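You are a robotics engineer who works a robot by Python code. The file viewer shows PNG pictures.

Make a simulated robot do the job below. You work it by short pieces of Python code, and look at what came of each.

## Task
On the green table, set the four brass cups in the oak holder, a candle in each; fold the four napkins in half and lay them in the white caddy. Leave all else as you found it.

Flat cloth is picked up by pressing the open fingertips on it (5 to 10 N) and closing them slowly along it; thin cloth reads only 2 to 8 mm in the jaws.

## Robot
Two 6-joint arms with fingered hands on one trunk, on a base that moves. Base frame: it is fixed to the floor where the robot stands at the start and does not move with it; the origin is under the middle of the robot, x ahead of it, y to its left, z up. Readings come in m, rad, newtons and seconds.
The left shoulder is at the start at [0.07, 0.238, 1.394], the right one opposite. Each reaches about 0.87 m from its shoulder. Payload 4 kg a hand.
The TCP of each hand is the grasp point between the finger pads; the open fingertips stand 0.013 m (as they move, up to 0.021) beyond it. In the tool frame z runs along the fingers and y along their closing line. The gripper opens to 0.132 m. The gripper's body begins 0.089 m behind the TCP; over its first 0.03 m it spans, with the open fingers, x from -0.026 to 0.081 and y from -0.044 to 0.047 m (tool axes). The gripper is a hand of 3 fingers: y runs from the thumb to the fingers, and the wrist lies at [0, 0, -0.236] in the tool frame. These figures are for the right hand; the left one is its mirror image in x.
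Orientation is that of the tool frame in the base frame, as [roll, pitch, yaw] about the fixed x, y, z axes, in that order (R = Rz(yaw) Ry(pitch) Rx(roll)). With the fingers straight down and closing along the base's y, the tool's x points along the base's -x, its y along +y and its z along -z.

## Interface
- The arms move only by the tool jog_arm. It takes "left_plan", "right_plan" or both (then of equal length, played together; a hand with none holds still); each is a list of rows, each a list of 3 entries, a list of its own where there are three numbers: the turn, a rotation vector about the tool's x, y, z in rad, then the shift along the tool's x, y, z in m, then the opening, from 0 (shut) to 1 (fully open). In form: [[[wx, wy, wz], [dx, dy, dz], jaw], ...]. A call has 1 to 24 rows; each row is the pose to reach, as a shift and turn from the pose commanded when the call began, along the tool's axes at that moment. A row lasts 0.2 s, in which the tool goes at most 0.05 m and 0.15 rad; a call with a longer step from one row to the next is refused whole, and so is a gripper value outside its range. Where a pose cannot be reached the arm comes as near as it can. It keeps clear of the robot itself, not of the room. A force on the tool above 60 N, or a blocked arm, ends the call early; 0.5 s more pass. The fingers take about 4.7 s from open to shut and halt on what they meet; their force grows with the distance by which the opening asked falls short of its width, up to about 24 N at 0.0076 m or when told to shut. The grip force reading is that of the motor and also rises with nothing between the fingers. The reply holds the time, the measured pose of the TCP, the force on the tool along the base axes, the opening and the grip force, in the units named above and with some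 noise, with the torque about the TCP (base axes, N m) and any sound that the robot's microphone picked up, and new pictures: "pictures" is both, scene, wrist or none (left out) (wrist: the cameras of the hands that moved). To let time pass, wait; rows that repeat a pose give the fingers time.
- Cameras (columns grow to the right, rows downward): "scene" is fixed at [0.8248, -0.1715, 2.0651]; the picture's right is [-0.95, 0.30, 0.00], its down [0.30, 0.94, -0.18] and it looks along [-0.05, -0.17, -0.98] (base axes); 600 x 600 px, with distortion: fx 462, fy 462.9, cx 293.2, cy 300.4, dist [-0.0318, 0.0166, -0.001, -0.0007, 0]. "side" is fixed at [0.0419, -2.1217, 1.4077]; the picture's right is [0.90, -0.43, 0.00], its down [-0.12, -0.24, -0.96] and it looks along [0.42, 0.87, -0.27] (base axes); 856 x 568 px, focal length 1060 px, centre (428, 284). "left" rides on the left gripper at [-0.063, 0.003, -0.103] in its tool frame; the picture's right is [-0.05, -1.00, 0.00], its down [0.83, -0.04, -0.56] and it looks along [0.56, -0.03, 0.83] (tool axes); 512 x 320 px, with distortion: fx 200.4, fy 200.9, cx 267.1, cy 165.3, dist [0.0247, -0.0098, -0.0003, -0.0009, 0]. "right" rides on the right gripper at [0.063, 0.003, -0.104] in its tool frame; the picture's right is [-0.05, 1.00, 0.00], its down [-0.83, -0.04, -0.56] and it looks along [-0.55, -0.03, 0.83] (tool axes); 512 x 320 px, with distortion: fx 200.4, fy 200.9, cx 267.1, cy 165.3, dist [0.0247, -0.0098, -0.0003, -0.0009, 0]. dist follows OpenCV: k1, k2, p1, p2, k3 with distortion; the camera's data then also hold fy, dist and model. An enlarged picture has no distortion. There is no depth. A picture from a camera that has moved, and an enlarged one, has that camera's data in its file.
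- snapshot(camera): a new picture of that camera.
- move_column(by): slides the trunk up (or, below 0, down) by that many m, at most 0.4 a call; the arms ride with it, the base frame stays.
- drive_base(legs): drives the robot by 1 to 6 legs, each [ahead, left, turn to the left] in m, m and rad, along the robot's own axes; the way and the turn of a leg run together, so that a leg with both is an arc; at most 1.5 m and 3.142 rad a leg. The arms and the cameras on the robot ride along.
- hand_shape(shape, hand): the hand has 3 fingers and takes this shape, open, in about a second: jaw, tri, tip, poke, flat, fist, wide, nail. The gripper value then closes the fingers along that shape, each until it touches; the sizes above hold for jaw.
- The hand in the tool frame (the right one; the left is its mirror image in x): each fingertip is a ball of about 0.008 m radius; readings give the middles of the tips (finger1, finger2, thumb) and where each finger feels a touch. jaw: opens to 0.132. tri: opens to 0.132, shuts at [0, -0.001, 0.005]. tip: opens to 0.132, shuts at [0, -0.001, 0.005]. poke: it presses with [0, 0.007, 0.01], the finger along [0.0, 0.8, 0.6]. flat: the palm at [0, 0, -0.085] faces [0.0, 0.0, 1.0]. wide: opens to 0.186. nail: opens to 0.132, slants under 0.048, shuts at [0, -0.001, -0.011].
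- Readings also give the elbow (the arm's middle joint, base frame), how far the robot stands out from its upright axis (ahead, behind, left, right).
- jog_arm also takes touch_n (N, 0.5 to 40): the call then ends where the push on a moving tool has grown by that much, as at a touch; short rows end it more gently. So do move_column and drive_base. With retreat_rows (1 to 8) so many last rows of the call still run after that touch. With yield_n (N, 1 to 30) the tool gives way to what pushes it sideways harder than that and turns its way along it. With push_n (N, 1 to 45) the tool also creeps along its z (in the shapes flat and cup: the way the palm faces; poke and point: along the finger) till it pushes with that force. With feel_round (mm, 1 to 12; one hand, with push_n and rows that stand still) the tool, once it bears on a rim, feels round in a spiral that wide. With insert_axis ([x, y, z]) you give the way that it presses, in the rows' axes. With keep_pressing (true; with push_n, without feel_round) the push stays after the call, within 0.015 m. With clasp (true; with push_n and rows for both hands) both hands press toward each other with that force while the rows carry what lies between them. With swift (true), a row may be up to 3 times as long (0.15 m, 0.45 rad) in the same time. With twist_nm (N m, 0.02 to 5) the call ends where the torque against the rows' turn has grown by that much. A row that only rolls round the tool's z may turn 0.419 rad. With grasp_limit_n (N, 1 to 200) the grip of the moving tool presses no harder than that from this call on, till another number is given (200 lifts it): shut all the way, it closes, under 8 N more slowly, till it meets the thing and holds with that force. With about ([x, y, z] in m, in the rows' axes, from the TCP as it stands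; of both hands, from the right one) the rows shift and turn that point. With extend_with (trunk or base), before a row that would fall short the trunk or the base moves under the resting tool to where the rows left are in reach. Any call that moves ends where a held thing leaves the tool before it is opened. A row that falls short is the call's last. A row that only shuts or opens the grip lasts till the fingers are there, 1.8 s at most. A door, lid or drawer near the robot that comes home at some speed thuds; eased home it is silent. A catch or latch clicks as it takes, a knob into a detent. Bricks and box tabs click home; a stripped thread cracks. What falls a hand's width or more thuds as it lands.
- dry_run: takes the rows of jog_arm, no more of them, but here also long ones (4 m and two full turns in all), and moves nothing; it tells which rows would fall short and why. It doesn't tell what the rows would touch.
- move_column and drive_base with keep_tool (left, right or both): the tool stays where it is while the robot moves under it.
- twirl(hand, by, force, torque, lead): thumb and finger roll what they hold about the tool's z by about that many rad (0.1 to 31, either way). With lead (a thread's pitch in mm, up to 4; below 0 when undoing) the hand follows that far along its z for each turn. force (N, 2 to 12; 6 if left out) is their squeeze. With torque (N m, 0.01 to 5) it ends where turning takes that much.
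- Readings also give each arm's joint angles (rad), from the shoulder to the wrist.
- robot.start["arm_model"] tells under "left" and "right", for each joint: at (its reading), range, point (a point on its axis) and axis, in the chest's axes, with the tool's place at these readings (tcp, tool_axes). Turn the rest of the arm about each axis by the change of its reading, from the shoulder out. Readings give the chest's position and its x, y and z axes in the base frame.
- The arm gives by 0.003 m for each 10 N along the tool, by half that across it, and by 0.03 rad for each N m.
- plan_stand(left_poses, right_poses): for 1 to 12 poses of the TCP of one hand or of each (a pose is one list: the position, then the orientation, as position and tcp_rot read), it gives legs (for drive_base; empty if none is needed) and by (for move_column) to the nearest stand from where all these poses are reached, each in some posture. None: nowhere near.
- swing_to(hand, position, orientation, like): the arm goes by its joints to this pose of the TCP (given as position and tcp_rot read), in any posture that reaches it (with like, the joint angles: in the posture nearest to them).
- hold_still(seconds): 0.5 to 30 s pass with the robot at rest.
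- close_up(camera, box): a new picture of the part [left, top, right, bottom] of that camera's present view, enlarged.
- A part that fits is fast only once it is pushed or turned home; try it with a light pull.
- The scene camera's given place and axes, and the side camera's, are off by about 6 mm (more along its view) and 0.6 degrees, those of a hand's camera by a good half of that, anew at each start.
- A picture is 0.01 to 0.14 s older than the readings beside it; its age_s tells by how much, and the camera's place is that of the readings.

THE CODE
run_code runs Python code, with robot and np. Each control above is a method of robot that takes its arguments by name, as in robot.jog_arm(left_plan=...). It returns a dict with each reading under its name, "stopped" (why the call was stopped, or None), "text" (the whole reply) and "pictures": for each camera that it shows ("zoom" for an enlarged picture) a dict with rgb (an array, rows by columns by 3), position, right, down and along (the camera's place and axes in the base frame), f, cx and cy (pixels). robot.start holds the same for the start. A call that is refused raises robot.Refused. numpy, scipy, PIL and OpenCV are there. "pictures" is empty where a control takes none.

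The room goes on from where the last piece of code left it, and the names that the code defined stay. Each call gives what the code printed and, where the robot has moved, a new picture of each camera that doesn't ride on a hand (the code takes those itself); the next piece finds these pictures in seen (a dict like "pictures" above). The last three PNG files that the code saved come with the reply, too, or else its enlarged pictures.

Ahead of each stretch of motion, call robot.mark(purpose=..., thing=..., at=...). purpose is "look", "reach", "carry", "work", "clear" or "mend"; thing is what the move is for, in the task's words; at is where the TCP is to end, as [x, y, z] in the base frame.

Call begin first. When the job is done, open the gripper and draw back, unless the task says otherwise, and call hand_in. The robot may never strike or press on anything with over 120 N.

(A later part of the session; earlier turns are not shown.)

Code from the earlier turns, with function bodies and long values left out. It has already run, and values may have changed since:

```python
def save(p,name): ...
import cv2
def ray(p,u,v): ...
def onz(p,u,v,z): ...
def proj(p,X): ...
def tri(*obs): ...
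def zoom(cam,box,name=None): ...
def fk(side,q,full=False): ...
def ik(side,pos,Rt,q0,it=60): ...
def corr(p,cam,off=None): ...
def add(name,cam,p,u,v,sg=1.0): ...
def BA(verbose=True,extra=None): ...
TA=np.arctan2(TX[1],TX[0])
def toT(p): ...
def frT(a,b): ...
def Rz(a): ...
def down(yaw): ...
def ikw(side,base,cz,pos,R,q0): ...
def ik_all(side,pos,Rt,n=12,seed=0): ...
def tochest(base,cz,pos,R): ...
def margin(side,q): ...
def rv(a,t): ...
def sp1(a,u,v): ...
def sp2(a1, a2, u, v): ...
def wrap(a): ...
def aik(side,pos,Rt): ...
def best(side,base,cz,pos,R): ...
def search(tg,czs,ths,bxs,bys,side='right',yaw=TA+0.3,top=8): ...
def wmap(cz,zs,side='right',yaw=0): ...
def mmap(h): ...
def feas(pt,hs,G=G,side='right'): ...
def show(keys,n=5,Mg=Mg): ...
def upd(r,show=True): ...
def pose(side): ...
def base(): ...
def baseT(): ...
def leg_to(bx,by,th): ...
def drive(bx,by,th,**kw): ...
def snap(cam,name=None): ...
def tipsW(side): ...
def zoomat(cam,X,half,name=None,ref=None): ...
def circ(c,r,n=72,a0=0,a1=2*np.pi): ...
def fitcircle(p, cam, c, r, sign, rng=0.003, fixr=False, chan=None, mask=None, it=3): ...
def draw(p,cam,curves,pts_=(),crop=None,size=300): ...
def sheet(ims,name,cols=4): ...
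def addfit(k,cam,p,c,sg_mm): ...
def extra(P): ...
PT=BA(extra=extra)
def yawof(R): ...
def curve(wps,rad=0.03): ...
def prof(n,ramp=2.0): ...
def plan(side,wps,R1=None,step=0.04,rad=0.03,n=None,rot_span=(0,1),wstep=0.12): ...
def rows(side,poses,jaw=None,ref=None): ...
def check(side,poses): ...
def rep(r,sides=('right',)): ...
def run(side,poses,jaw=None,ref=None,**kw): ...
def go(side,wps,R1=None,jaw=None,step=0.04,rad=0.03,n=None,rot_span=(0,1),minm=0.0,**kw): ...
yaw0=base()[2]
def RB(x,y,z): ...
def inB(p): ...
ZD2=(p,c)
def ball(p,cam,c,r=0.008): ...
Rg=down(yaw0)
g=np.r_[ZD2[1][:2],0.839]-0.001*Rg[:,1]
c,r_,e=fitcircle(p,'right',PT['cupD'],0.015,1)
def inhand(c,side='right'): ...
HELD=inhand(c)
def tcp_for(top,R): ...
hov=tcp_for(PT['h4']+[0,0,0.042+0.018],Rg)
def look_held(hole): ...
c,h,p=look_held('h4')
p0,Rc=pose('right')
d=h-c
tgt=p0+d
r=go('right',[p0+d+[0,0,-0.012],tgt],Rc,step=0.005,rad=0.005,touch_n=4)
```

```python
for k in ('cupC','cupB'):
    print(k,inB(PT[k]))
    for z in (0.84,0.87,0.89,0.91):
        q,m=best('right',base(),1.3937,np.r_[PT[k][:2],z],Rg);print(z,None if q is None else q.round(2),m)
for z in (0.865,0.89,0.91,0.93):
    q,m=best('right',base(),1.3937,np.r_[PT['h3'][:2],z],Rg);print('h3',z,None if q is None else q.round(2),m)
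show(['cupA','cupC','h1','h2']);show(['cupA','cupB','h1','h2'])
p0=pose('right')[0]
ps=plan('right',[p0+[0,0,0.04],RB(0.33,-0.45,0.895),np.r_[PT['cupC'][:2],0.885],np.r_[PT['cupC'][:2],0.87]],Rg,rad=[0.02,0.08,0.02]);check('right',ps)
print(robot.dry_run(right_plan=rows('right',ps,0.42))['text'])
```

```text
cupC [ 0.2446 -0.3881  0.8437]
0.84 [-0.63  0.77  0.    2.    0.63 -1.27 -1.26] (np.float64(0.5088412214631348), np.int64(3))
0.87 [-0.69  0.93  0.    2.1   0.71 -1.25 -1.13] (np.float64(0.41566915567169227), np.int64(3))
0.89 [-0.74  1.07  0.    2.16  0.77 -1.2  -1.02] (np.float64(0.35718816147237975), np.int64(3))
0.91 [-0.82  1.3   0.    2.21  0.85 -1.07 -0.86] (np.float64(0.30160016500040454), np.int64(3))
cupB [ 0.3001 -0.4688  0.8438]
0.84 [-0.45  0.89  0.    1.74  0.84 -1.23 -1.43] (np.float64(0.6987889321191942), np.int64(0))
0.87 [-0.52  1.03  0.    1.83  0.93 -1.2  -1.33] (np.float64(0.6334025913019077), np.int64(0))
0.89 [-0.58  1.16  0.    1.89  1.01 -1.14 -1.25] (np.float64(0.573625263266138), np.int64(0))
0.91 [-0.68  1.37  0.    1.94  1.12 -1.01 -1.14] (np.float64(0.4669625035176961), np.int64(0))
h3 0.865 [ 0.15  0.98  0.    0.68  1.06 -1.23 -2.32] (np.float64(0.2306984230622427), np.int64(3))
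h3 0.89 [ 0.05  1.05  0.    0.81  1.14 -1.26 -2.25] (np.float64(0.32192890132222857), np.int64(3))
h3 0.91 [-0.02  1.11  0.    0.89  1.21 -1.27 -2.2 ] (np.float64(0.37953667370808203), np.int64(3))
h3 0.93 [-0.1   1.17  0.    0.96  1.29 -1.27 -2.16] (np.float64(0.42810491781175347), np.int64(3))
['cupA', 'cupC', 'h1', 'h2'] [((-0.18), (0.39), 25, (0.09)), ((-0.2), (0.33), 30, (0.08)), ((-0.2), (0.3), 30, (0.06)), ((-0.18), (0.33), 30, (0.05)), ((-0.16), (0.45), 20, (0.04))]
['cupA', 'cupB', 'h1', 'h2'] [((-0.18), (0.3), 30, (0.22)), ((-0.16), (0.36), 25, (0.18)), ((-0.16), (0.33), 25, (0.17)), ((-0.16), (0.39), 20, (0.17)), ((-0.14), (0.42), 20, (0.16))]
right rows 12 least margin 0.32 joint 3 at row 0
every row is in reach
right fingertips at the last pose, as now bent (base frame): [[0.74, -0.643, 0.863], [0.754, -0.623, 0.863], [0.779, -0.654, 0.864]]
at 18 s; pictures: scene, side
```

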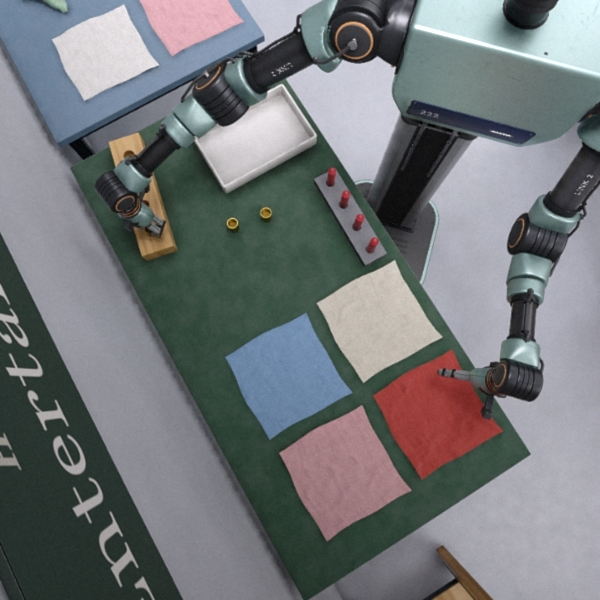

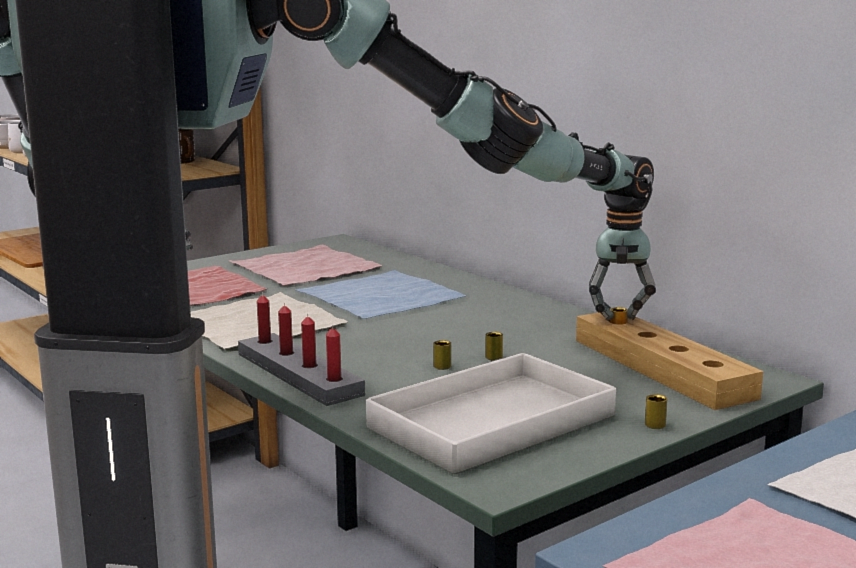

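```python
def release(thing,jaw=0.36,up=0.035):
    p0,R=pose('right');robot.mark(purpose='clear',thing=thing,at=(p0+[0,0,up]).tolist())
    ps=[(p0,R)]+plan('right',[p0+[0,0,up]],R,step=0.02);check('right',ps);return run('right',ps,jaw)
def grab_cup(k,via,rad,R):
    g=np.r_[PT[k][:2],0.8388]-0.001*R[:,1]
    robot.mark(purpose='reach',thing='brass cup',at=g.tolist())
    go('right',list(via)+[g+[0,0,0.05],g],R,jaw=0.38,rad=list(rad)+[0.025],step=0.04)
    p=zoomat('right',PT[k],50);c,r_,e=fitcircle(p,'right',PT[k],0.015,1);print('cup',c,c-PT[k],round(r_*2000,2),round(e,2),'in hand',inhand(c))
    return c
def shut_on_cup(k):
    global HELD
    run('right',[pose('right')],0.0,grasp_limit_n=14)
    p=zoomat('right',PT[k],50);c,r_,e=fitcircle(p,'right',PT[k],0.015,1);HELD=inhand(c);print('cup',c,c-PT[k],round(r_*2000,2),round(e,2),'held',HELD)
    save(draw(p,'right',[circ(c,r_)]),'c.png')
release('brass cup')
c=grab_cup('cupC',[RB(0.33,-0.47,0.895)],[0.08],Rg)
if np.linalg.norm(inhand(c)[:2])<0.004: shut_on_cup('cupC')
```

```text
right rows 3 least margin 0.28 joint 3 at row 0
right t 19.8 stop None pos [1.0806, -0.6891, 0.8989] rot [-3.142, 0.007, -2.168] F [-0.1, 0.1, -0.1] w 0.0479 gf 0.0
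    {"right joints allow a turn about the tool's z of": [5.061, -0.873]}
right rows 12 least margin 0.40 joint 3 at row 9
right t 23.4 stop None pos [0.7639, -0.6456, 0.8388] rot [-3.142, -0.003, -2.166] F [-0.1, -0.1, 0.0] w 0.0509 gf 0.0
    {"right joints allow a turn about the tool's z of": [4.189, -1.745]}
cup [ 0.7632 -0.6438  0.8437] [ 0.0003 -0.0001  0.    ] 30.1 0.01 in hand [-0.0011  0.0016 -0.0049]
right t 25.5 stop None pos [0.7639, -0.6454, 0.8387] rot [-3.142, -0.003, -2.166] F [-0.2, -0.8, 0.8] w 0.022 gf 11.0
    {'left_mean force': [-0.1, 0.08, 0.15], 'right_mean force': [-0.1, -0.13, 0.15], 'right_touch': [[0.0083, 0.0143, 0.0056], [-0.0089, 0.0148, 0.0061], [-0.0001, -0.012, 0.004]], "right joints allow a turn about the tool's z of": [4.189, -1.745]}
cup [ 0.7633 -0.644   0.8437] [ 0.0003 -0.0003  0.    ] 30.06 0.02 held [-0.0008  0.0013 -0.005 ]
at 26 s; pictures: scene, side, c.png
```

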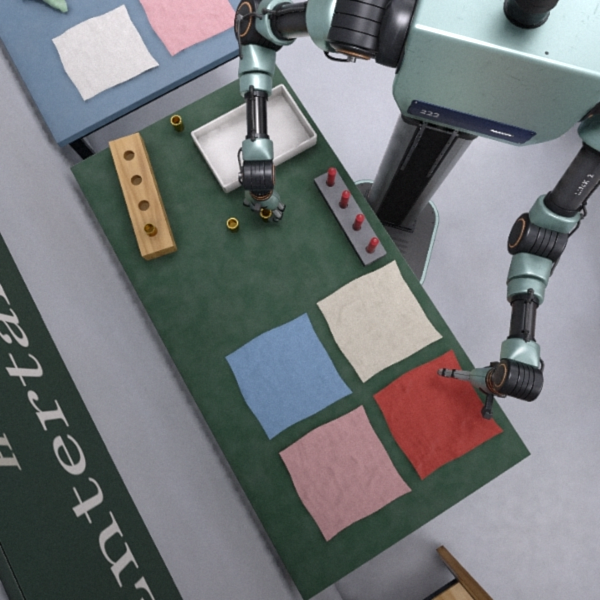

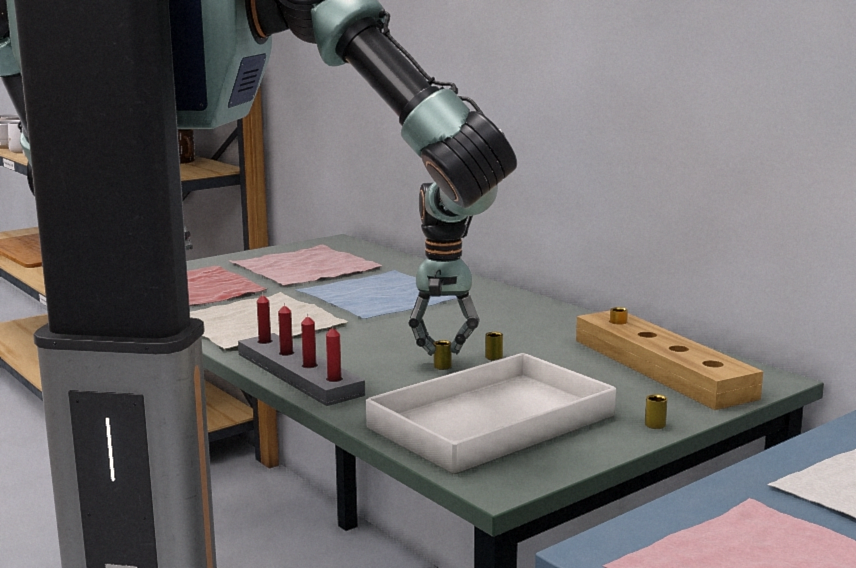

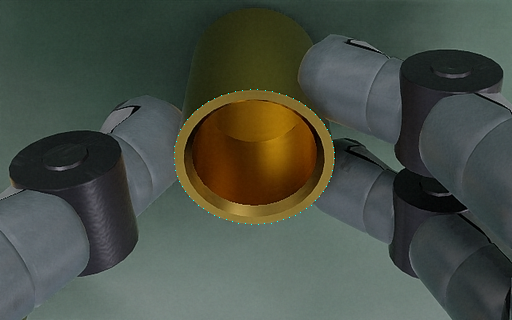

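```python
def carry_cup(hole,via,rad,R,mark=True,lift=True):
    if mark: robot.mark(purpose='carry',thing='brass cup',at=[*map(float,PT[hole][:2]),0.865])
    hov=tcp_for(PT[hole]+[0,0,0.042+0.016],R);p0=pose('right')[0]
    go('right',([p0+[0,0,0.066]] if lift else [])+list(via)+[hov+[0,0,0.008],hov],R,rad=([0.03] if lift else [])+list(rad)+[0.02],step=0.04)
    return look_held(hole)
def seat_cup(c,h):
    p0,Rc=pose('right');d=h-c;d[2]=0;tgt=p0+d;zb=0.8695+HELD[2];tgt[2]=zb-0.0025
    r=go('right',[p0+d+[0,0,-0.01],tgt],Rc,step=0.005,rad=0.005,touch_n=4);print('over the expected depth by',pose('right')[0][2]-zb)
    return r
c,h,p=carry_cup('h3',[RB(0.335,-0.47,0.905),RB(0.325,-0.62,0.908)],[0.06,0.06],Rg)
if np.linalg.norm((h-PT['h3'])[:2])<0.002: seat_cup(c,h)
zoomat('side',PT['h3']+[0,0,0.01],48,'b.png')
```

```text
right rows 13 least margin 0.35 joint 3 at row 12
right t 29.3 stop None pos [1.0831, -0.7695, 0.9012] rot [-3.136, -0.002, -2.166] F [0.0, -0.1, -1.4] w 0.022 gf 14.7
    {'right_touch': [[0.009, 0.0143, 0.0046], [-0.0095, 0.0148, 0.0045], [-0.0004, -0.0125, 0.0038]], "right joints allow a turn about the tool's z of": [5.236, -0.698]}
cup top [ 1.0825 -0.7679  0.9062] moved in hand [-0.0002  0.0001 -0.    ] 30.09 0.04
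hole [ 1.0821 -0.7675  0.8475] [-0.0001  0.0006  0.    ] 0.0
right rows 10 least margin 0.22 joint 3 at row 9
right t 32.2 stop stopped in row 10 (right hand): the force on the tool changed by as much as was asked; the commanded pose now lies on the row's line, as far along as the tool got pos [1.0821, -0.7689, 0.8645] rot [-3.138, 0.0, -2.166] F [0.3, -0.5, 0.7] w 0.022 gf 13.5
    {'right_touch': [[0.0099, 0.0143, 0.0052], [-0.0091, 0.0152, 0.0053], [-0.0004, -0.0118, 0.0047]], "right joints allow a turn about the tool's z of": [5.236, -0.698], 'stopped in row 10 (right hand)': "the force on the tool changed by as much as was asked; the commanded pose now lies on the row's line, as far along as the tool got"}
over the expected depth by 4.683956472661954e-05
at 32 s; pictures: scene, side, a.png, b.png
```

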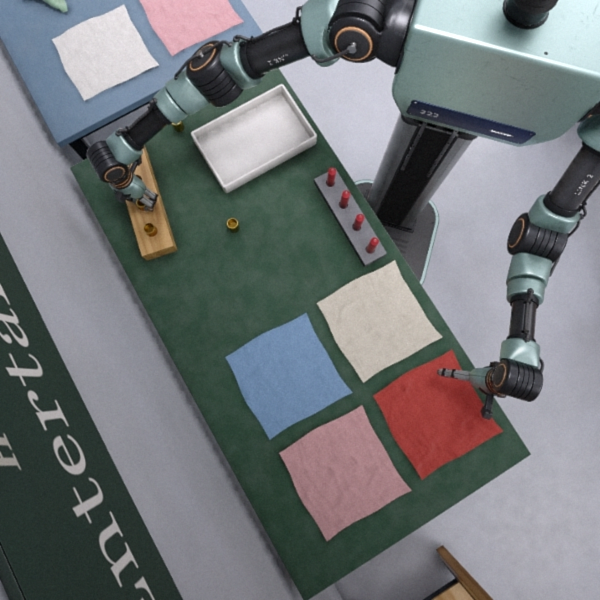

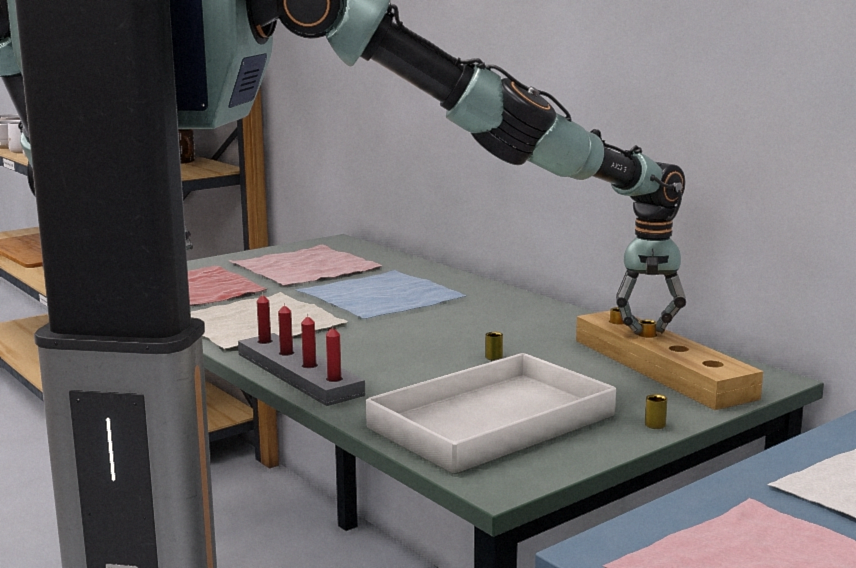

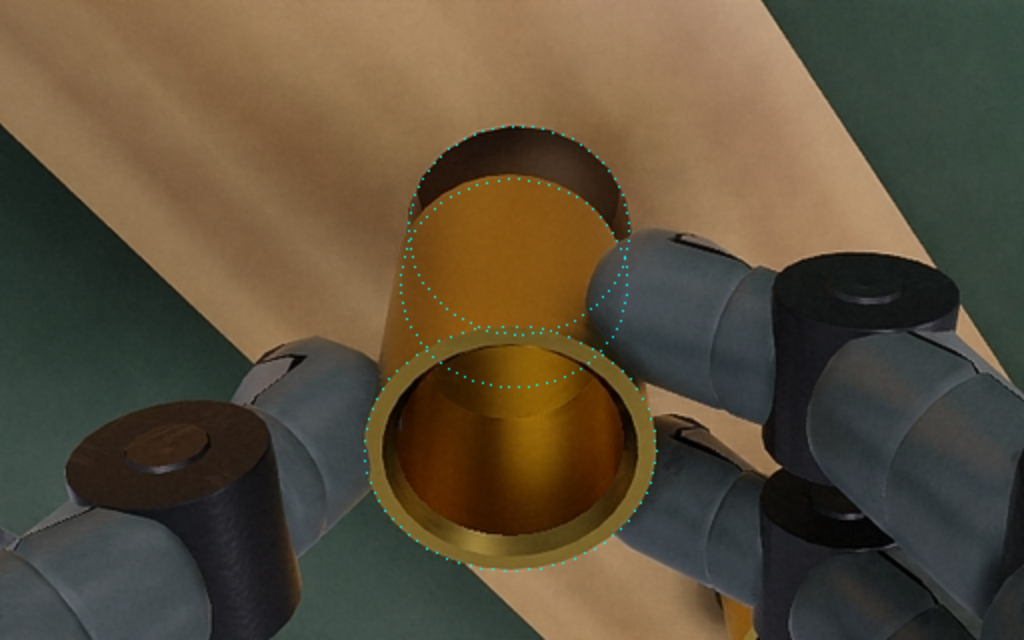

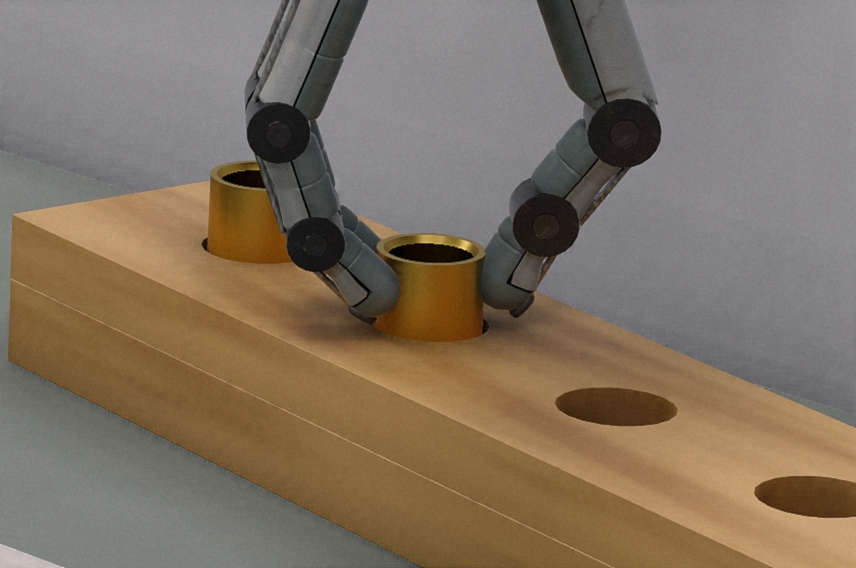

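```python
release('brass cup')
c=grab_cup('cupB',[RB(0.32,-0.58,0.895)],[0.06],Rg)
if np.linalg.norm(inhand(c)[:2])<0.004: shut_on_cup('cupB')
show(['cupA','h1','h2'])
```

```text
right rows 3 least margin 0.23 joint 3 at row 0
right t 34.1 stop None pos [1.0816, -0.7687, 0.8991] rot [-3.136, -0.002, -2.166] F [0.2, 0.0, 0.2] w 0.0471 gf 0.1
    {"right joints allow a turn about the tool's z of": [5.236, -0.698]}
right rows 10 least margin 0.42 joint 3 at row 0
right t 37.2 stop None pos [0.8629, -0.6428, 0.8393] rot [3.14, 0.004, -2.166] F [-0.1, 0.0, 0.0] w 0.0505 gf 0.0
    {"right joints allow a turn about the tool's z of": [4.363, -1.571]}
cup [ 0.8608 -0.6427  0.8438] [0.0001 0.0004 0.    ] 30.12 0.01 in hand [ 0.0011  0.0018 -0.0045]
right t 39.3 stop None pos [0.863, -0.6432, 0.8388] rot [3.14, 0.004, -2.166] F [0.3, -0.1, -0.1] w 0.0228 gf 11.0
    {'left_mean force': [-0.18, -0.02, -0.02], 'right_mean force': [0.15, -0.01, 0.12], 'right_touch': [[0.0095, 0.0163, 0.0047], [-0.0067, 0.0144, 0.0044], [0.0021, -0.0123, 0.0041]], "right joints allow a turn about the tool's z of": [4.363, -1.571]}
cup [ 0.8607 -0.6432  0.8438] [-0.0001 -0.0001  0.    ] 30.12 0.04 held [ 0.0013  0.0019 -0.005 ]
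['cupA', 'h1', 'h2'] [((-0.14), (0.36), 20, (0.33)), ((-0.16), (0.33), 25, (0.3)), ((-0.14), (0.39), 20, (0.28)), ((-0.14), (0.33), 25, (0.25)), ((-0.18), (0.3), 30, (0.24))]
at 39 s; pictures: scene, side, c.png
```

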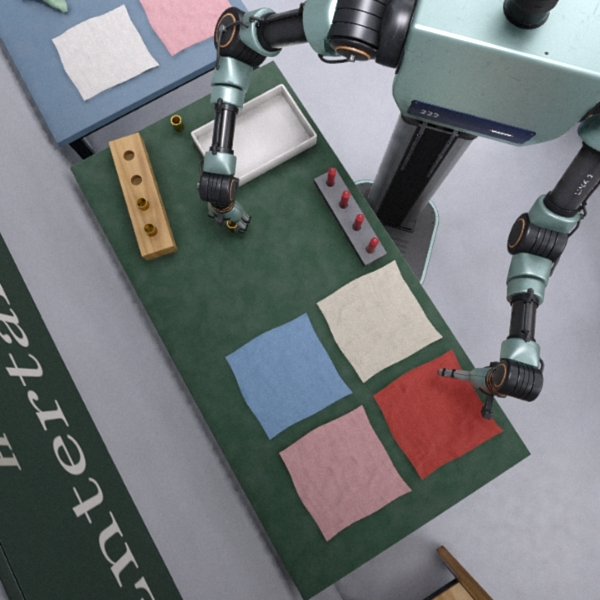

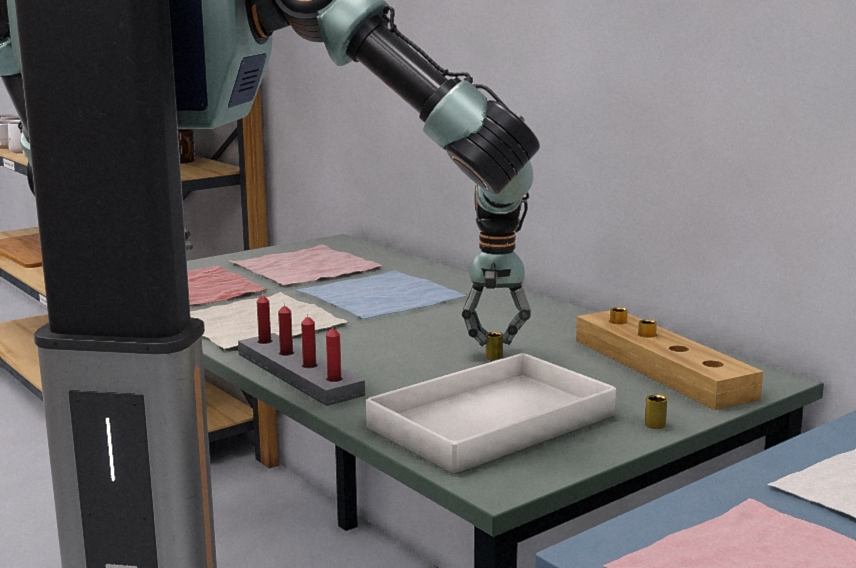

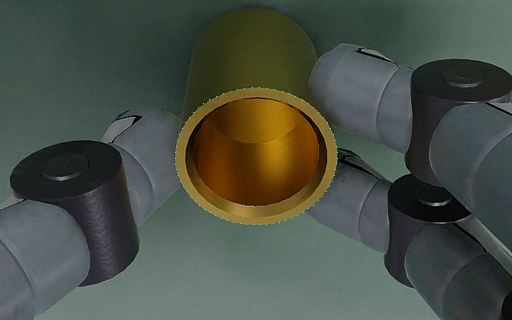

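```python
robot.mark(purpose='carry',thing='brass cup',at=[*map(float,PT['h2'][:2]),0.865])
p0=pose('right')[0]
go('right',[p0+[0,0,0.07],RB(0.48,-0.455,0.928)],Rg,rad=0.04)
drive(-0.155,0.365,22.5)
Rg=down(base()[2]);print(inB(PT['h2']),inB(PT['h1']),inB(PT['cupA']),pose('right')[0])
c,h,p=carry_cup('h2',[],[],Rg,mark=False,lift=False)
if np.linalg.norm((h-PT['h2'])[:2])<0.002: seat_cup(c,h)
zoomat('side',PT['h2']+[0,0,0.01],48,'b.png')
```

```text
right rows 8 least margin 0.29 joint 5 at row 7
right t 41.4 stop None pos [0.9506, -0.4857, 0.9284] rot [3.14, 0.002, -2.166] F [0.0, 0.0, -1.5] w 0.0217 gf 14.5
    {'right_touch': [[0.0088, 0.0165, 0.0055], [-0.0071, 0.0132, 0.0046], [0.0024, -0.012, 0.0043]], "right joints allow a turn about the tool's z of": [4.538, -1.222]}
drive None [-0.155   0.3662 22.3767] t 43.5
[ 0.5638 -0.454   0.8475] [ 0.5191 -0.5205  0.8475] [ 0.3521 -0.4843  0.8438] [ 1.0189 -0.8966  0.9278]
right rows 4 least margin 0.30 joint 5 at row 0
right t 44.8 stop None pos [1.086, -0.8483, 0.9007] rot [3.14, -0.005, -2.517] F [-0.2, -0.1, -1.3] w 0.0217 gf 13.6
    {'right_touch': [[0.0094, 0.0161, 0.0052], [-0.0069, 0.0139, 0.0055], [0.0022, -0.0117, 0.0044]], "right joints allow a turn about the tool's z of": [4.712, -1.047]}
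cup top [ 1.0835 -0.8476  0.9057] moved in hand [0.0003 0.0001 0.    ] 30.04 0.04
hole [ 1.0838 -0.8481  0.8475] [-0.0004 -0.      0.    ] 0.0
right rows 10 least margin 0.25 joint 3 at row 9
right t 47.7 stop stopped in row 10 (right hand): the force on the tool changed by as much as was asked; the commanded pose now lies on the row's line, as far along as the tool got pos [1.0876, -0.8491, 0.8648] rot [3.14, -0.004, -2.518] F [-0.1, -0.5, 0.2] w 0.0213 gf 14.1
    {'right_touch': [[0.0092, 0.016, 0.0056], [-0.0072, 0.0138, 0.0036], [0.0018, -0.0117, 0.0042]], "right joints allow a turn about the tool's z of": [4.712, -1.047], 'stopped in row 10 (right hand)': "the force on the tool changed by as much as was asked; the commanded pose now lies on the row's line, as far along as the tool got"}
over the expected depth by 0.0002526903736295161
at 48 s; pictures: scene, side, a.png, b.png
```

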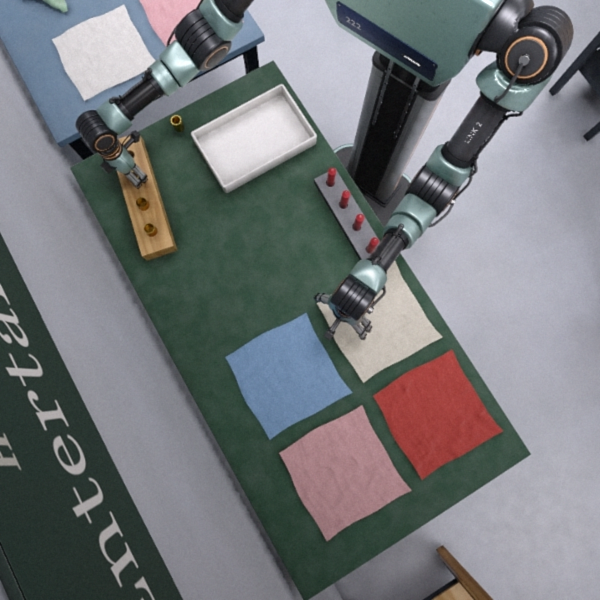

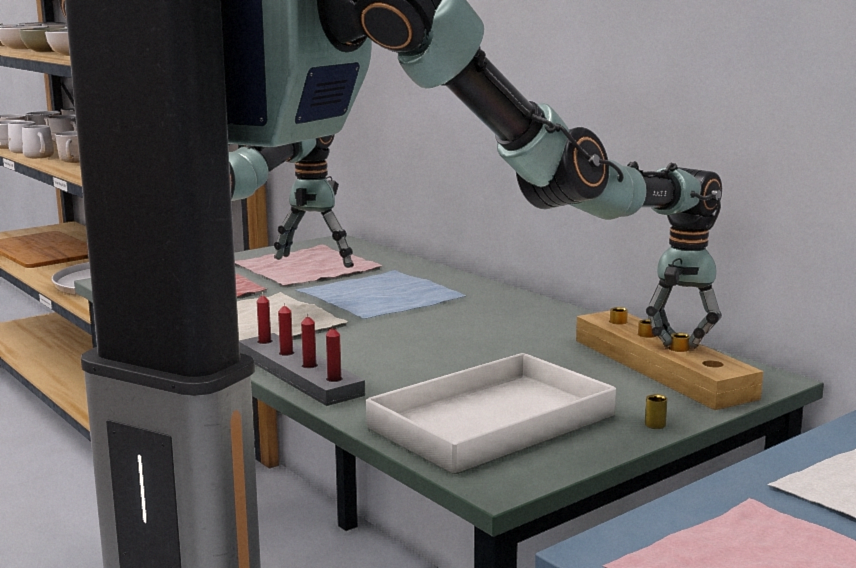

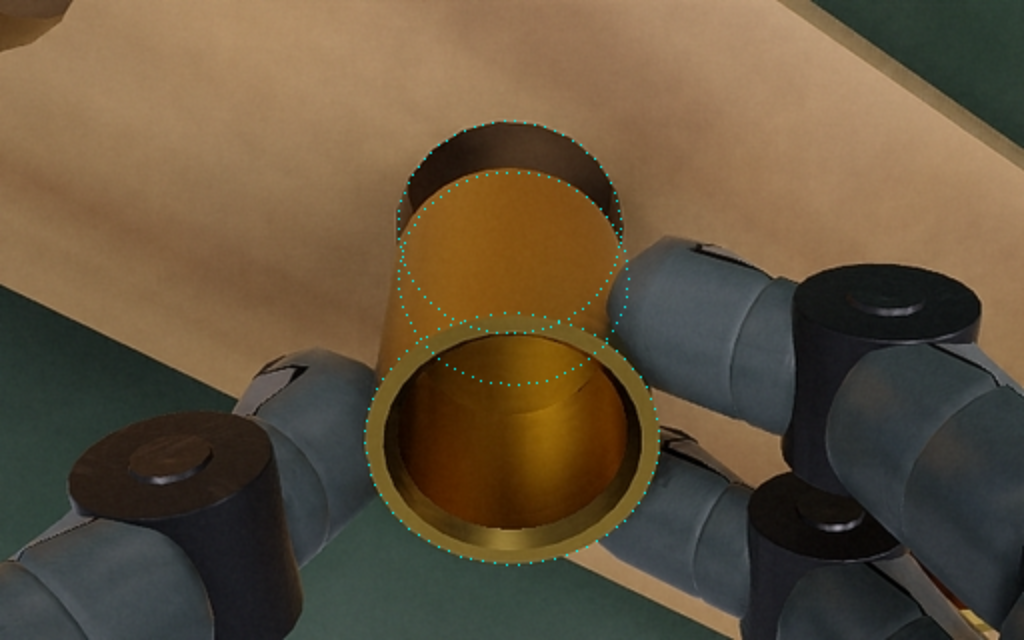

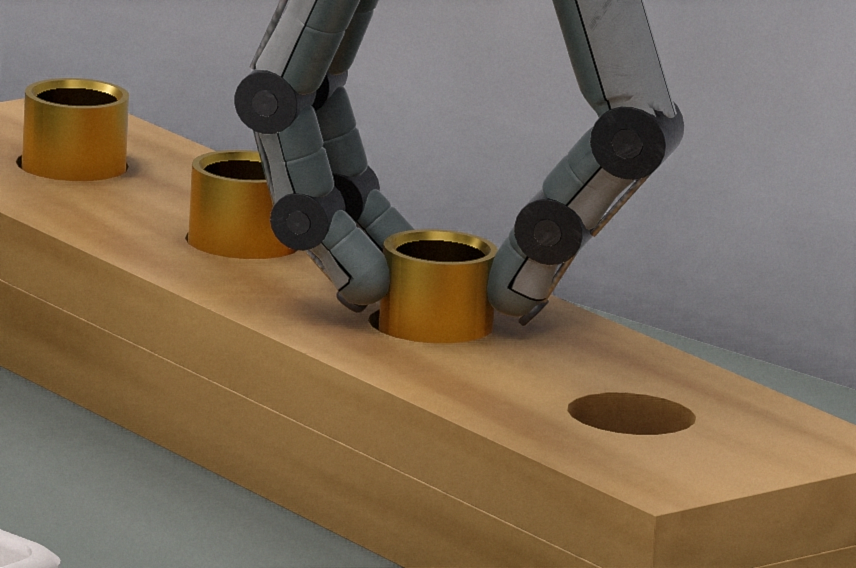

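```python
release('brass cup')
Rg=down(TA+np.radians(55))
print(best('right',base(),1.3937,np.r_[PT['h1'][:2],0.865],Rg))
c=grab_cup('cupA',[],[],Rg)
zoomat('side',PT['cupA'],60,'b.png')
if np.linalg.norm(inhand(c)[:2])<0.004: shut_on_cup('cupA')
```

```text
right rows 3 least margin 0.25 joint 3 at row 0
right t 49.5 stop None pos [1.0862, -0.8487, 0.899] rot [3.14, -0.004, -2.518] F [0.0, 0.0, -0.1] w 0.0471 gf 0.2
    {"right joints allow a turn about the tool's z of": [4.712, -1.047]}
(array([ 0.5223,  0.533 ,  0.    ,  0.8274,  0.461 , -1.4347, -2.4948]), (np.float64(0.3341635795831798), np.int64(3)))
right rows 9 least margin 0.38 joint 5 at row 2
right t 51.9 stop None pos [0.9302, -0.9952, 0.8378] rot [-3.138, 0.007, -1.962] F [0.1, -0.2, 0.2] w 0.0486 gf 0.0
    {"right joints allow a turn about the tool's z of": [5.061, -0.873]}
cup [ 0.9297 -0.9953  0.8438] [0.0004 0.0001 0.    ] 30.1 0.02 in hand [ 0.0002  0.0004 -0.006 ]
right t 53.6 stop None pos [0.9306, -0.9948, 0.8375] rot [-3.14, 0.005, -1.962] F [0.2, -0.2, 0.2] w 0.0228 gf 13.9
    {'left_mean force': [-0.09, 0.12, 0.15], 'right_mean force': [0.16, -0.28, 0.21], 'right_touch': [[0.0085, 0.0164, 0.0049], [-0.0075, 0.0152, 0.0048], [0.0012, -0.0112, 0.004]], "right joints allow a turn about the tool's z of": [5.061, -0.873]}
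cup [ 0.9281 -0.9946  0.8438] [-0.0012  0.0008  0.    ] 30.25 0.09 held [ 0.0008  0.0024 -0.0063]
at 54 s; pictures: scene, side, b.png, c.png
```

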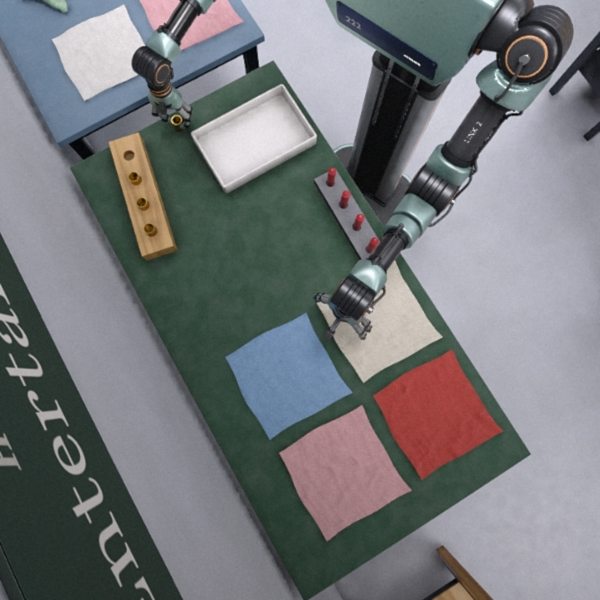

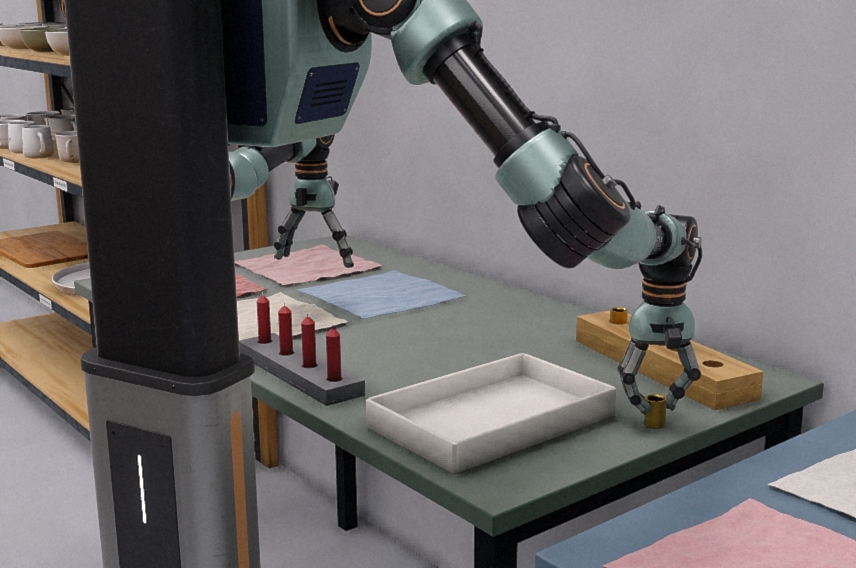

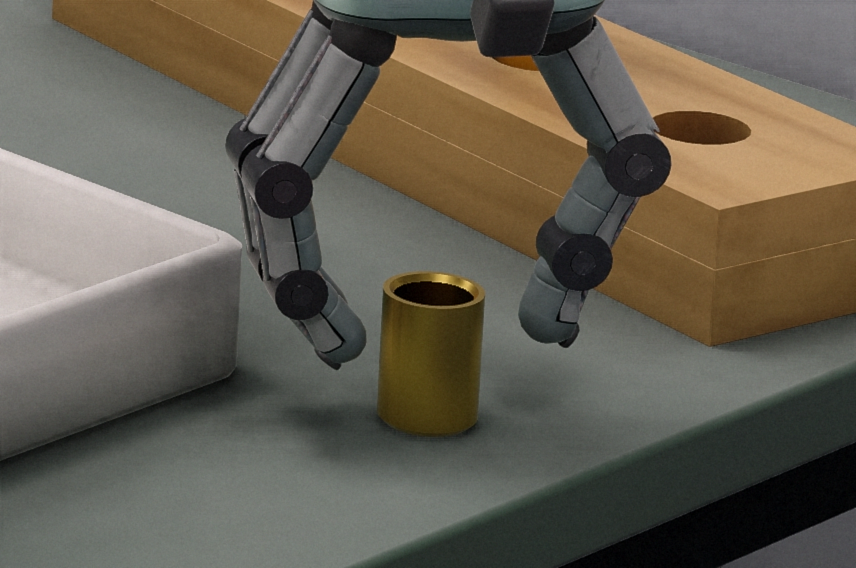

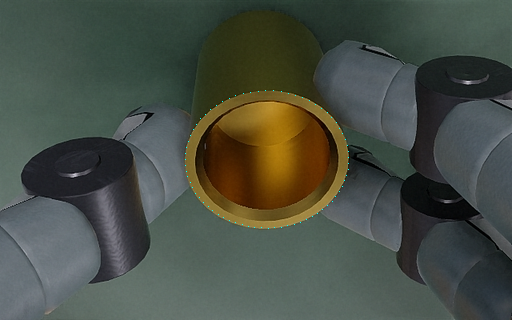

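```python
c,h,p=carry_cup('h1',[],[],Rg)
ps_=zoomat('side',c-[0,0,0.03],40)
save(draw(ps_,'side',[circ(c,0.015),circ(c-[0,0,0.0405],0.015),circ(h,0.016)]),'b.png')
```

```text
right rows 8 least margin 0.42 joint 5 at row 5
right t 55.7 stop None pos [1.0884, -0.9284, 0.8995] rot [-3.14, -0.003, -1.953] F [0.0, -0.3, -1.5] w 0.022 gf 14.4
    {'right_touch': [[0.0073, 0.016, 0.0051], [-0.0076, 0.0151, 0.0047], [0.0007, -0.0105, 0.0039]], "right joints allow a turn about the tool's z of": [5.411, -0.524]}
cup top [ 1.0871 -0.9268  0.9058] moved in hand [-0.0018 -0.0006 -0.    ] 29.38 0.1
hole [ 1.0864 -0.9277  0.8475] [0.0001 0.0004 0.    ] 0.0
at 56 s; pictures: scene, side, a.png, b.png
```

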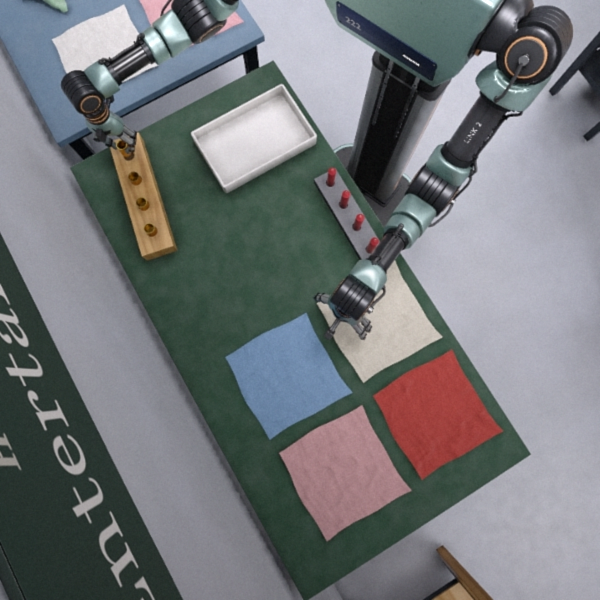

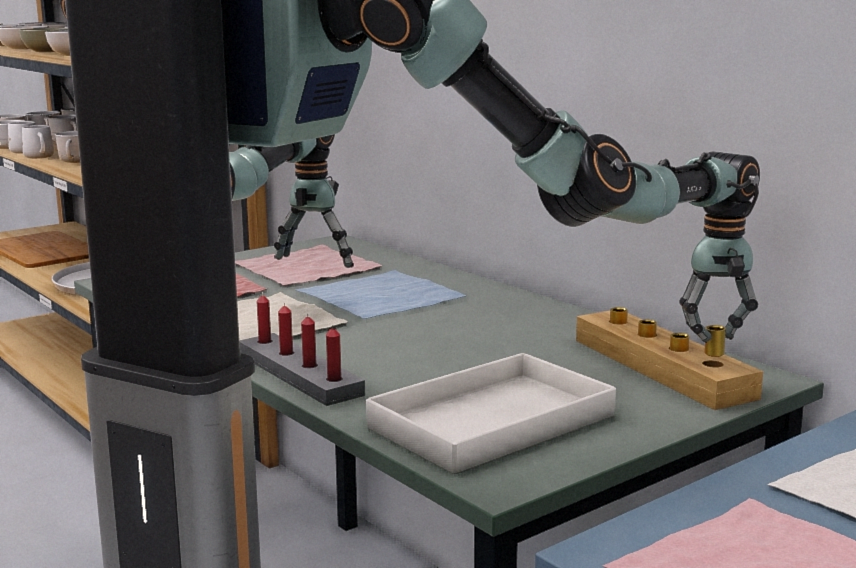

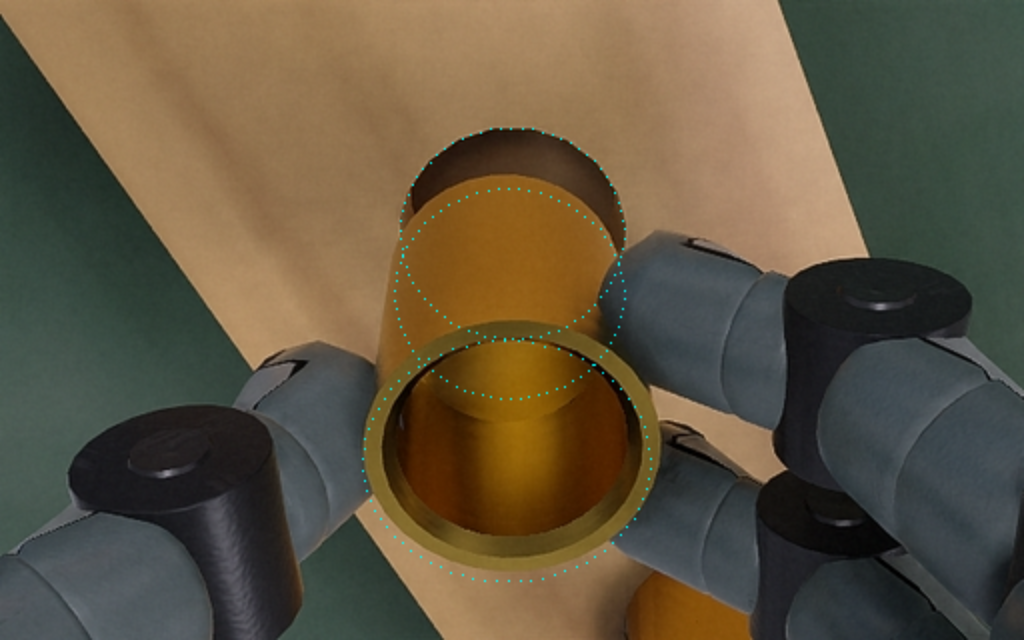

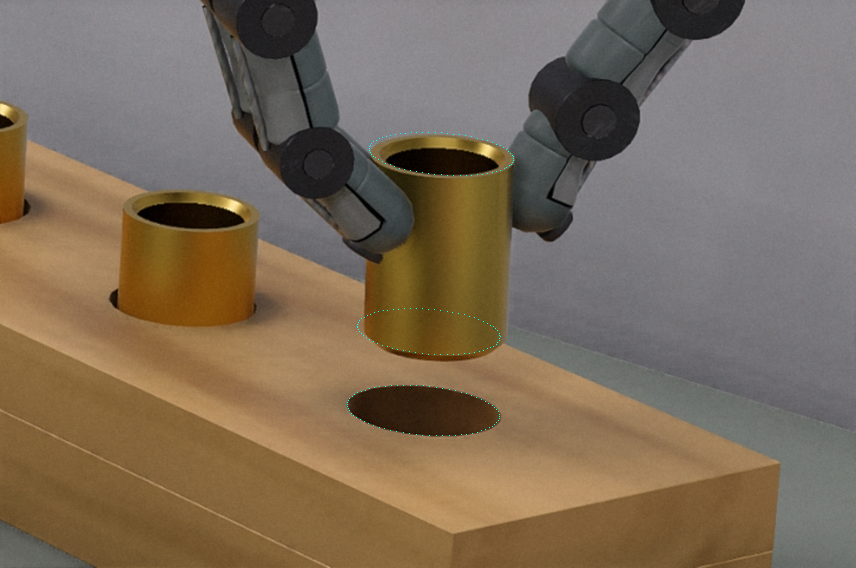

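```python
R=pose('right')[1];cb=c+0.0018*R[:,0]-0.0009*R[:,1];print(h-cb)
seat_cup(cb,h)
zoomat('side',PT['h1']+[0,0,0.01],48,'b.png')
```

```text
[-0.0009  0.0011 -0.0582]
right rows 10 least margin 0.31 joint 3 at row 9
right t 58.5 stop stopped in row 10 (right hand): the force on the tool changed by as much as was asked; the commanded pose now lies on the row's line, as far along as the tool got pos [1.0879, -0.9266, 0.8633] rot [-3.138, -0.002, -1.955] F [0.3, -0.3, -0.2] w 0.022 gf 14.2
    {'right_touch': [[0.0082, 0.0161, 0.005], [-0.0079, 0.0147, 0.0042], [0.0008, -0.0108, 0.0036]], "right joints allow a turn about the tool's z of": [5.411, -0.524], 'stopped in row 10 (right hand)': "the force on the tool changed by as much as was asked; the commanded pose now lies on the row's line, as far along as the tool got"}
over the expected depth by 5.91071786625319e-05
at 58 s; pictures: scene, side, b.png
```

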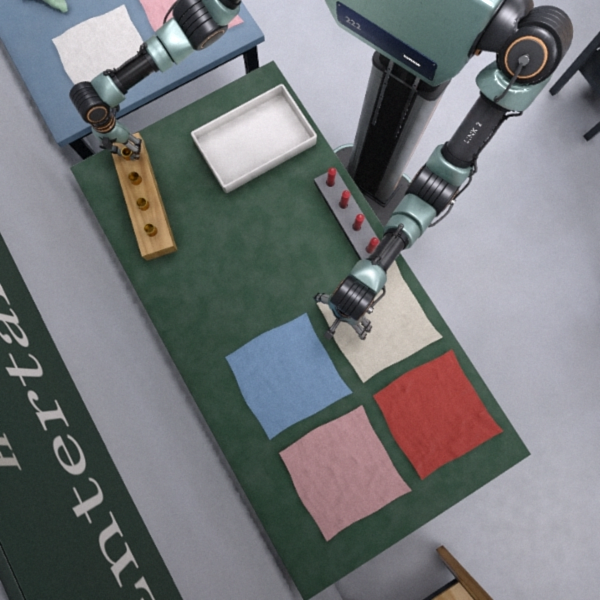

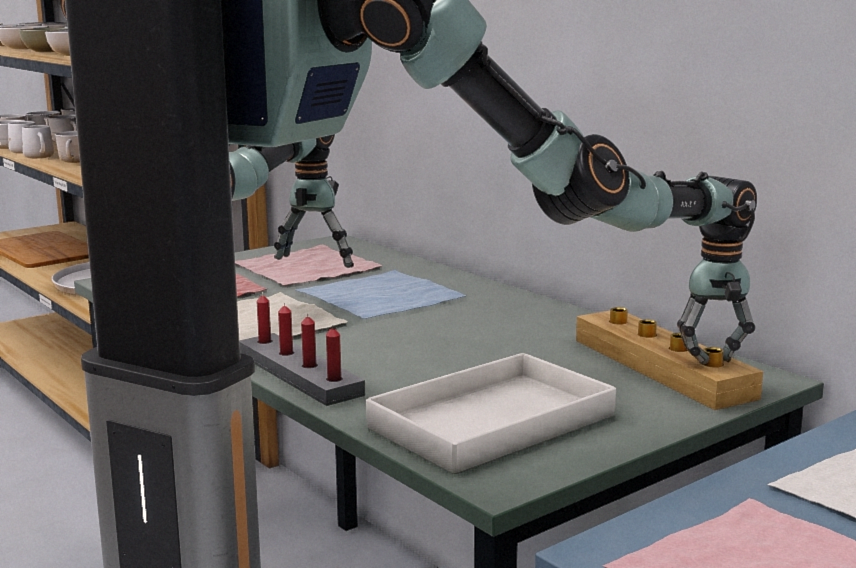

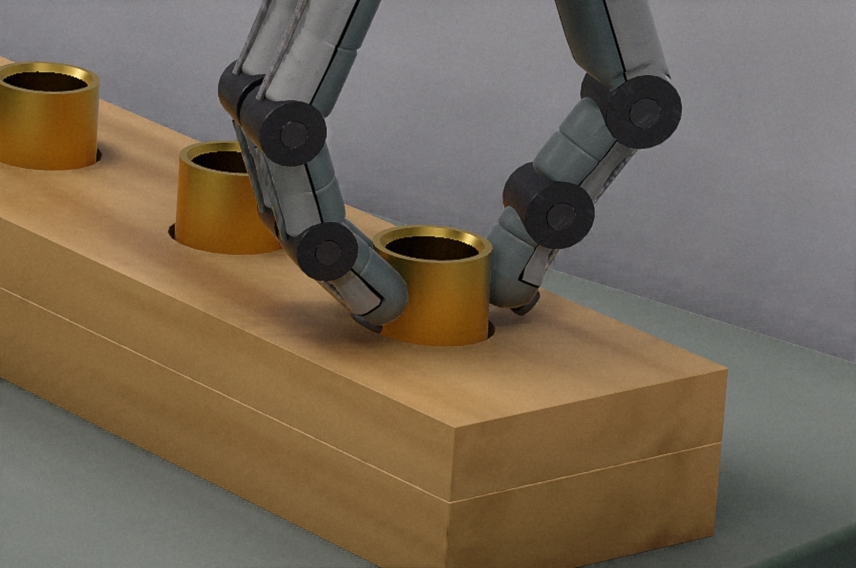

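```python
TT={k:toT(PT[k]) for k in PT}
G2=np.array([(bx,by,np.radians(th)) for bx in np.arange(-0.45,-0.149,0.02) for by in np.arange(0.3,0.9,0.02) for th in range(10,76,5)])
d=np.array([0.05,0.07])-G2[:,:2];okb2=(-d[:,0]*np.sin(G2[:,2])+d[:,1]*np.cos(G2[:,2]))<-0.31
for cz in (1.394,1.44):
    M2={k:np.where(okb2,feas(TT[k],(cz-0.865,cz-0.915) if k[0]=='c' else (cz-0.906,cz-0.95),G2),-1) for k in ('c1','c2','c3','c4','h1','h2','h3','h4')}
    print(cz)
    for a in ('c1','c2','c3','c4'):
        print(a,[(round(float(np.minimum(M2[a],M2[h_]).max()),2),(G2[np.minimum(M2[a],M2[h_]).argmax()]*[1,1,57.3]).round(2).tolist()) for h_ in('h1','h2','h3','h4')])
    def dp(seq,start,thr=0.13):
        cur=np.array([start]);cost=np.zeros(1);back=[]
        for k in seq:
            nx=G2[M2[k]>thr];D=np.linalg.norm(nx[:,None,:2]-cur[None,:,:2],axis=2)+0.35*np.abs(nx[:,None,2]-cur[None,:,2]);D=D+0.15*(D>1e-6)+cost[None]
            j=D.argmin(1);cost=D.min(1)-0.1*M2[k][M2[k]>thr];back.append((nx,j));cur=nx
        i=cost.argmin();tot=cost[i];out=[]
        for nx,j in back[::-1]: out.append(nx[i]);i=j[i]
        return tot,out[::-1]
    bt=baseT();bt[2]=np.radians(bt[2])
    for seq in (['c1','h1','c2','h2','c3','h3','c4','h4'],):
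        t,o=dp(seq,bt);print(round(t,2))
        for k,x in zip(seq,o):
            dd=TT[k]-x[:2];print('  ',k,(x*[1,1,57.3]).round(2),(Rz(-x[2])[:2,:2]@dd).round(2))
```

```text
1.394
c1 [(0.1, [-0.27, 0.3, 55.0]), (0.11, [-0.25, 0.34, 55.0]), (0.18, [-0.25, 0.32, 60.0]), (0.16, [-0.23, 0.3, 65.0])]
c2 [(0.02, [-0.27, 0.32, 55.0]), (0.11, [-0.27, 0.3, 60.0]), (0.11, [-0.25, 0.36, 60.0]), (0.13, [-0.23, 0.42, 60.0])]
c3 [(-0.03, [-0.27, 0.32, 55.0]), (0.08, [-0.27, 0.32, 60.0]), (0.06, [-0.25, 0.4, 60.0]), (0.11, [-0.25, 0.3, 70.01])]
c4 [(-0.03, [-0.27, 0.3, 55.0]), (0.06, [-0.27, 0.32, 60.0]), (0.04, [-0.25, 0.3, 65.0]), (0.13, [-0.25, 0.3, 70.01])]
1.72
   c1 [-0.25  0.42 45.  ] [ 0.24 -0.21]
   h1 [-0.23  0.4  45.  ] [ 0.31 -0.76]
   c2 [-0.27  0.38 55.  ] [ 0.31 -0.2 ]
   h2 [-0.25  0.32 55.  ] [ 0.32 -0.74]
   c3 [-0.29  0.3  60.  ] [ 0.43 -0.17]
   h3 [-0.25  0.3  60.  ] [ 0.35 -0.73]
   c4 [-0.27  0.3  65.  ] [ 0.48 -0.16]
   h4 [-0.23  0.3  65.  ] [ 0.35 -0.72]
1.44
c1 [(0.09, [-0.23, 0.36, 55.0]), (0.16, [-0.21, 0.44, 50.0]), (0.2, [-0.23, 0.36, 60.0]), (0.18, [-0.21, 0.36, 65.0])]
c2 [(0.08, [-0.25, 0.3, 60.0]), (0.1, [-0.25, 0.32, 60.0]), (0.15, [-0.23, 0.4, 60.0]), (0.16, [-0.21, 0.46, 60.0])]
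c3 [(0.04, [-0.25, 0.32, 60.0]), (0.09, [-0.25, 0.3, 65.0]), (0.09, [-0.23, 0.34, 65.0]), (0.15, [-0.23, 0.34, 70.01])]
c4 [(0.03, [-0.25, 0.32, 60.0]), (0.09, [-0.25, 0.3, 65.0]), (0.08, [-0.23, 0.36, 65.0]), (0.15, [-0.23, 0.34, 70.01])]
1.44
   c1 [-0.25  0.38 50.  ] [ 0.25 -0.2 ]
   h1 [-0.23  0.34 50.  ] [ 0.29 -0.74]
   c2 [-0.25  0.34 60.  ] [ 0.31 -0.19]
   h2 [-0.25  0.3  60.  ] [ 0.27 -0.75]
   c3 [-0.25  0.3  65.  ] [ 0.4  -0.17]
   h3 [-0.23  0.3  65.  ] [ 0.28 -0.74]
   c4 [-0.23  0.3  70.01] [ 0.45 -0.16]
   h4 [-0.23  0.3  70.01] [ 0.29 -0.75]
at 58 s; pictures: none, as the robot has not moved
```

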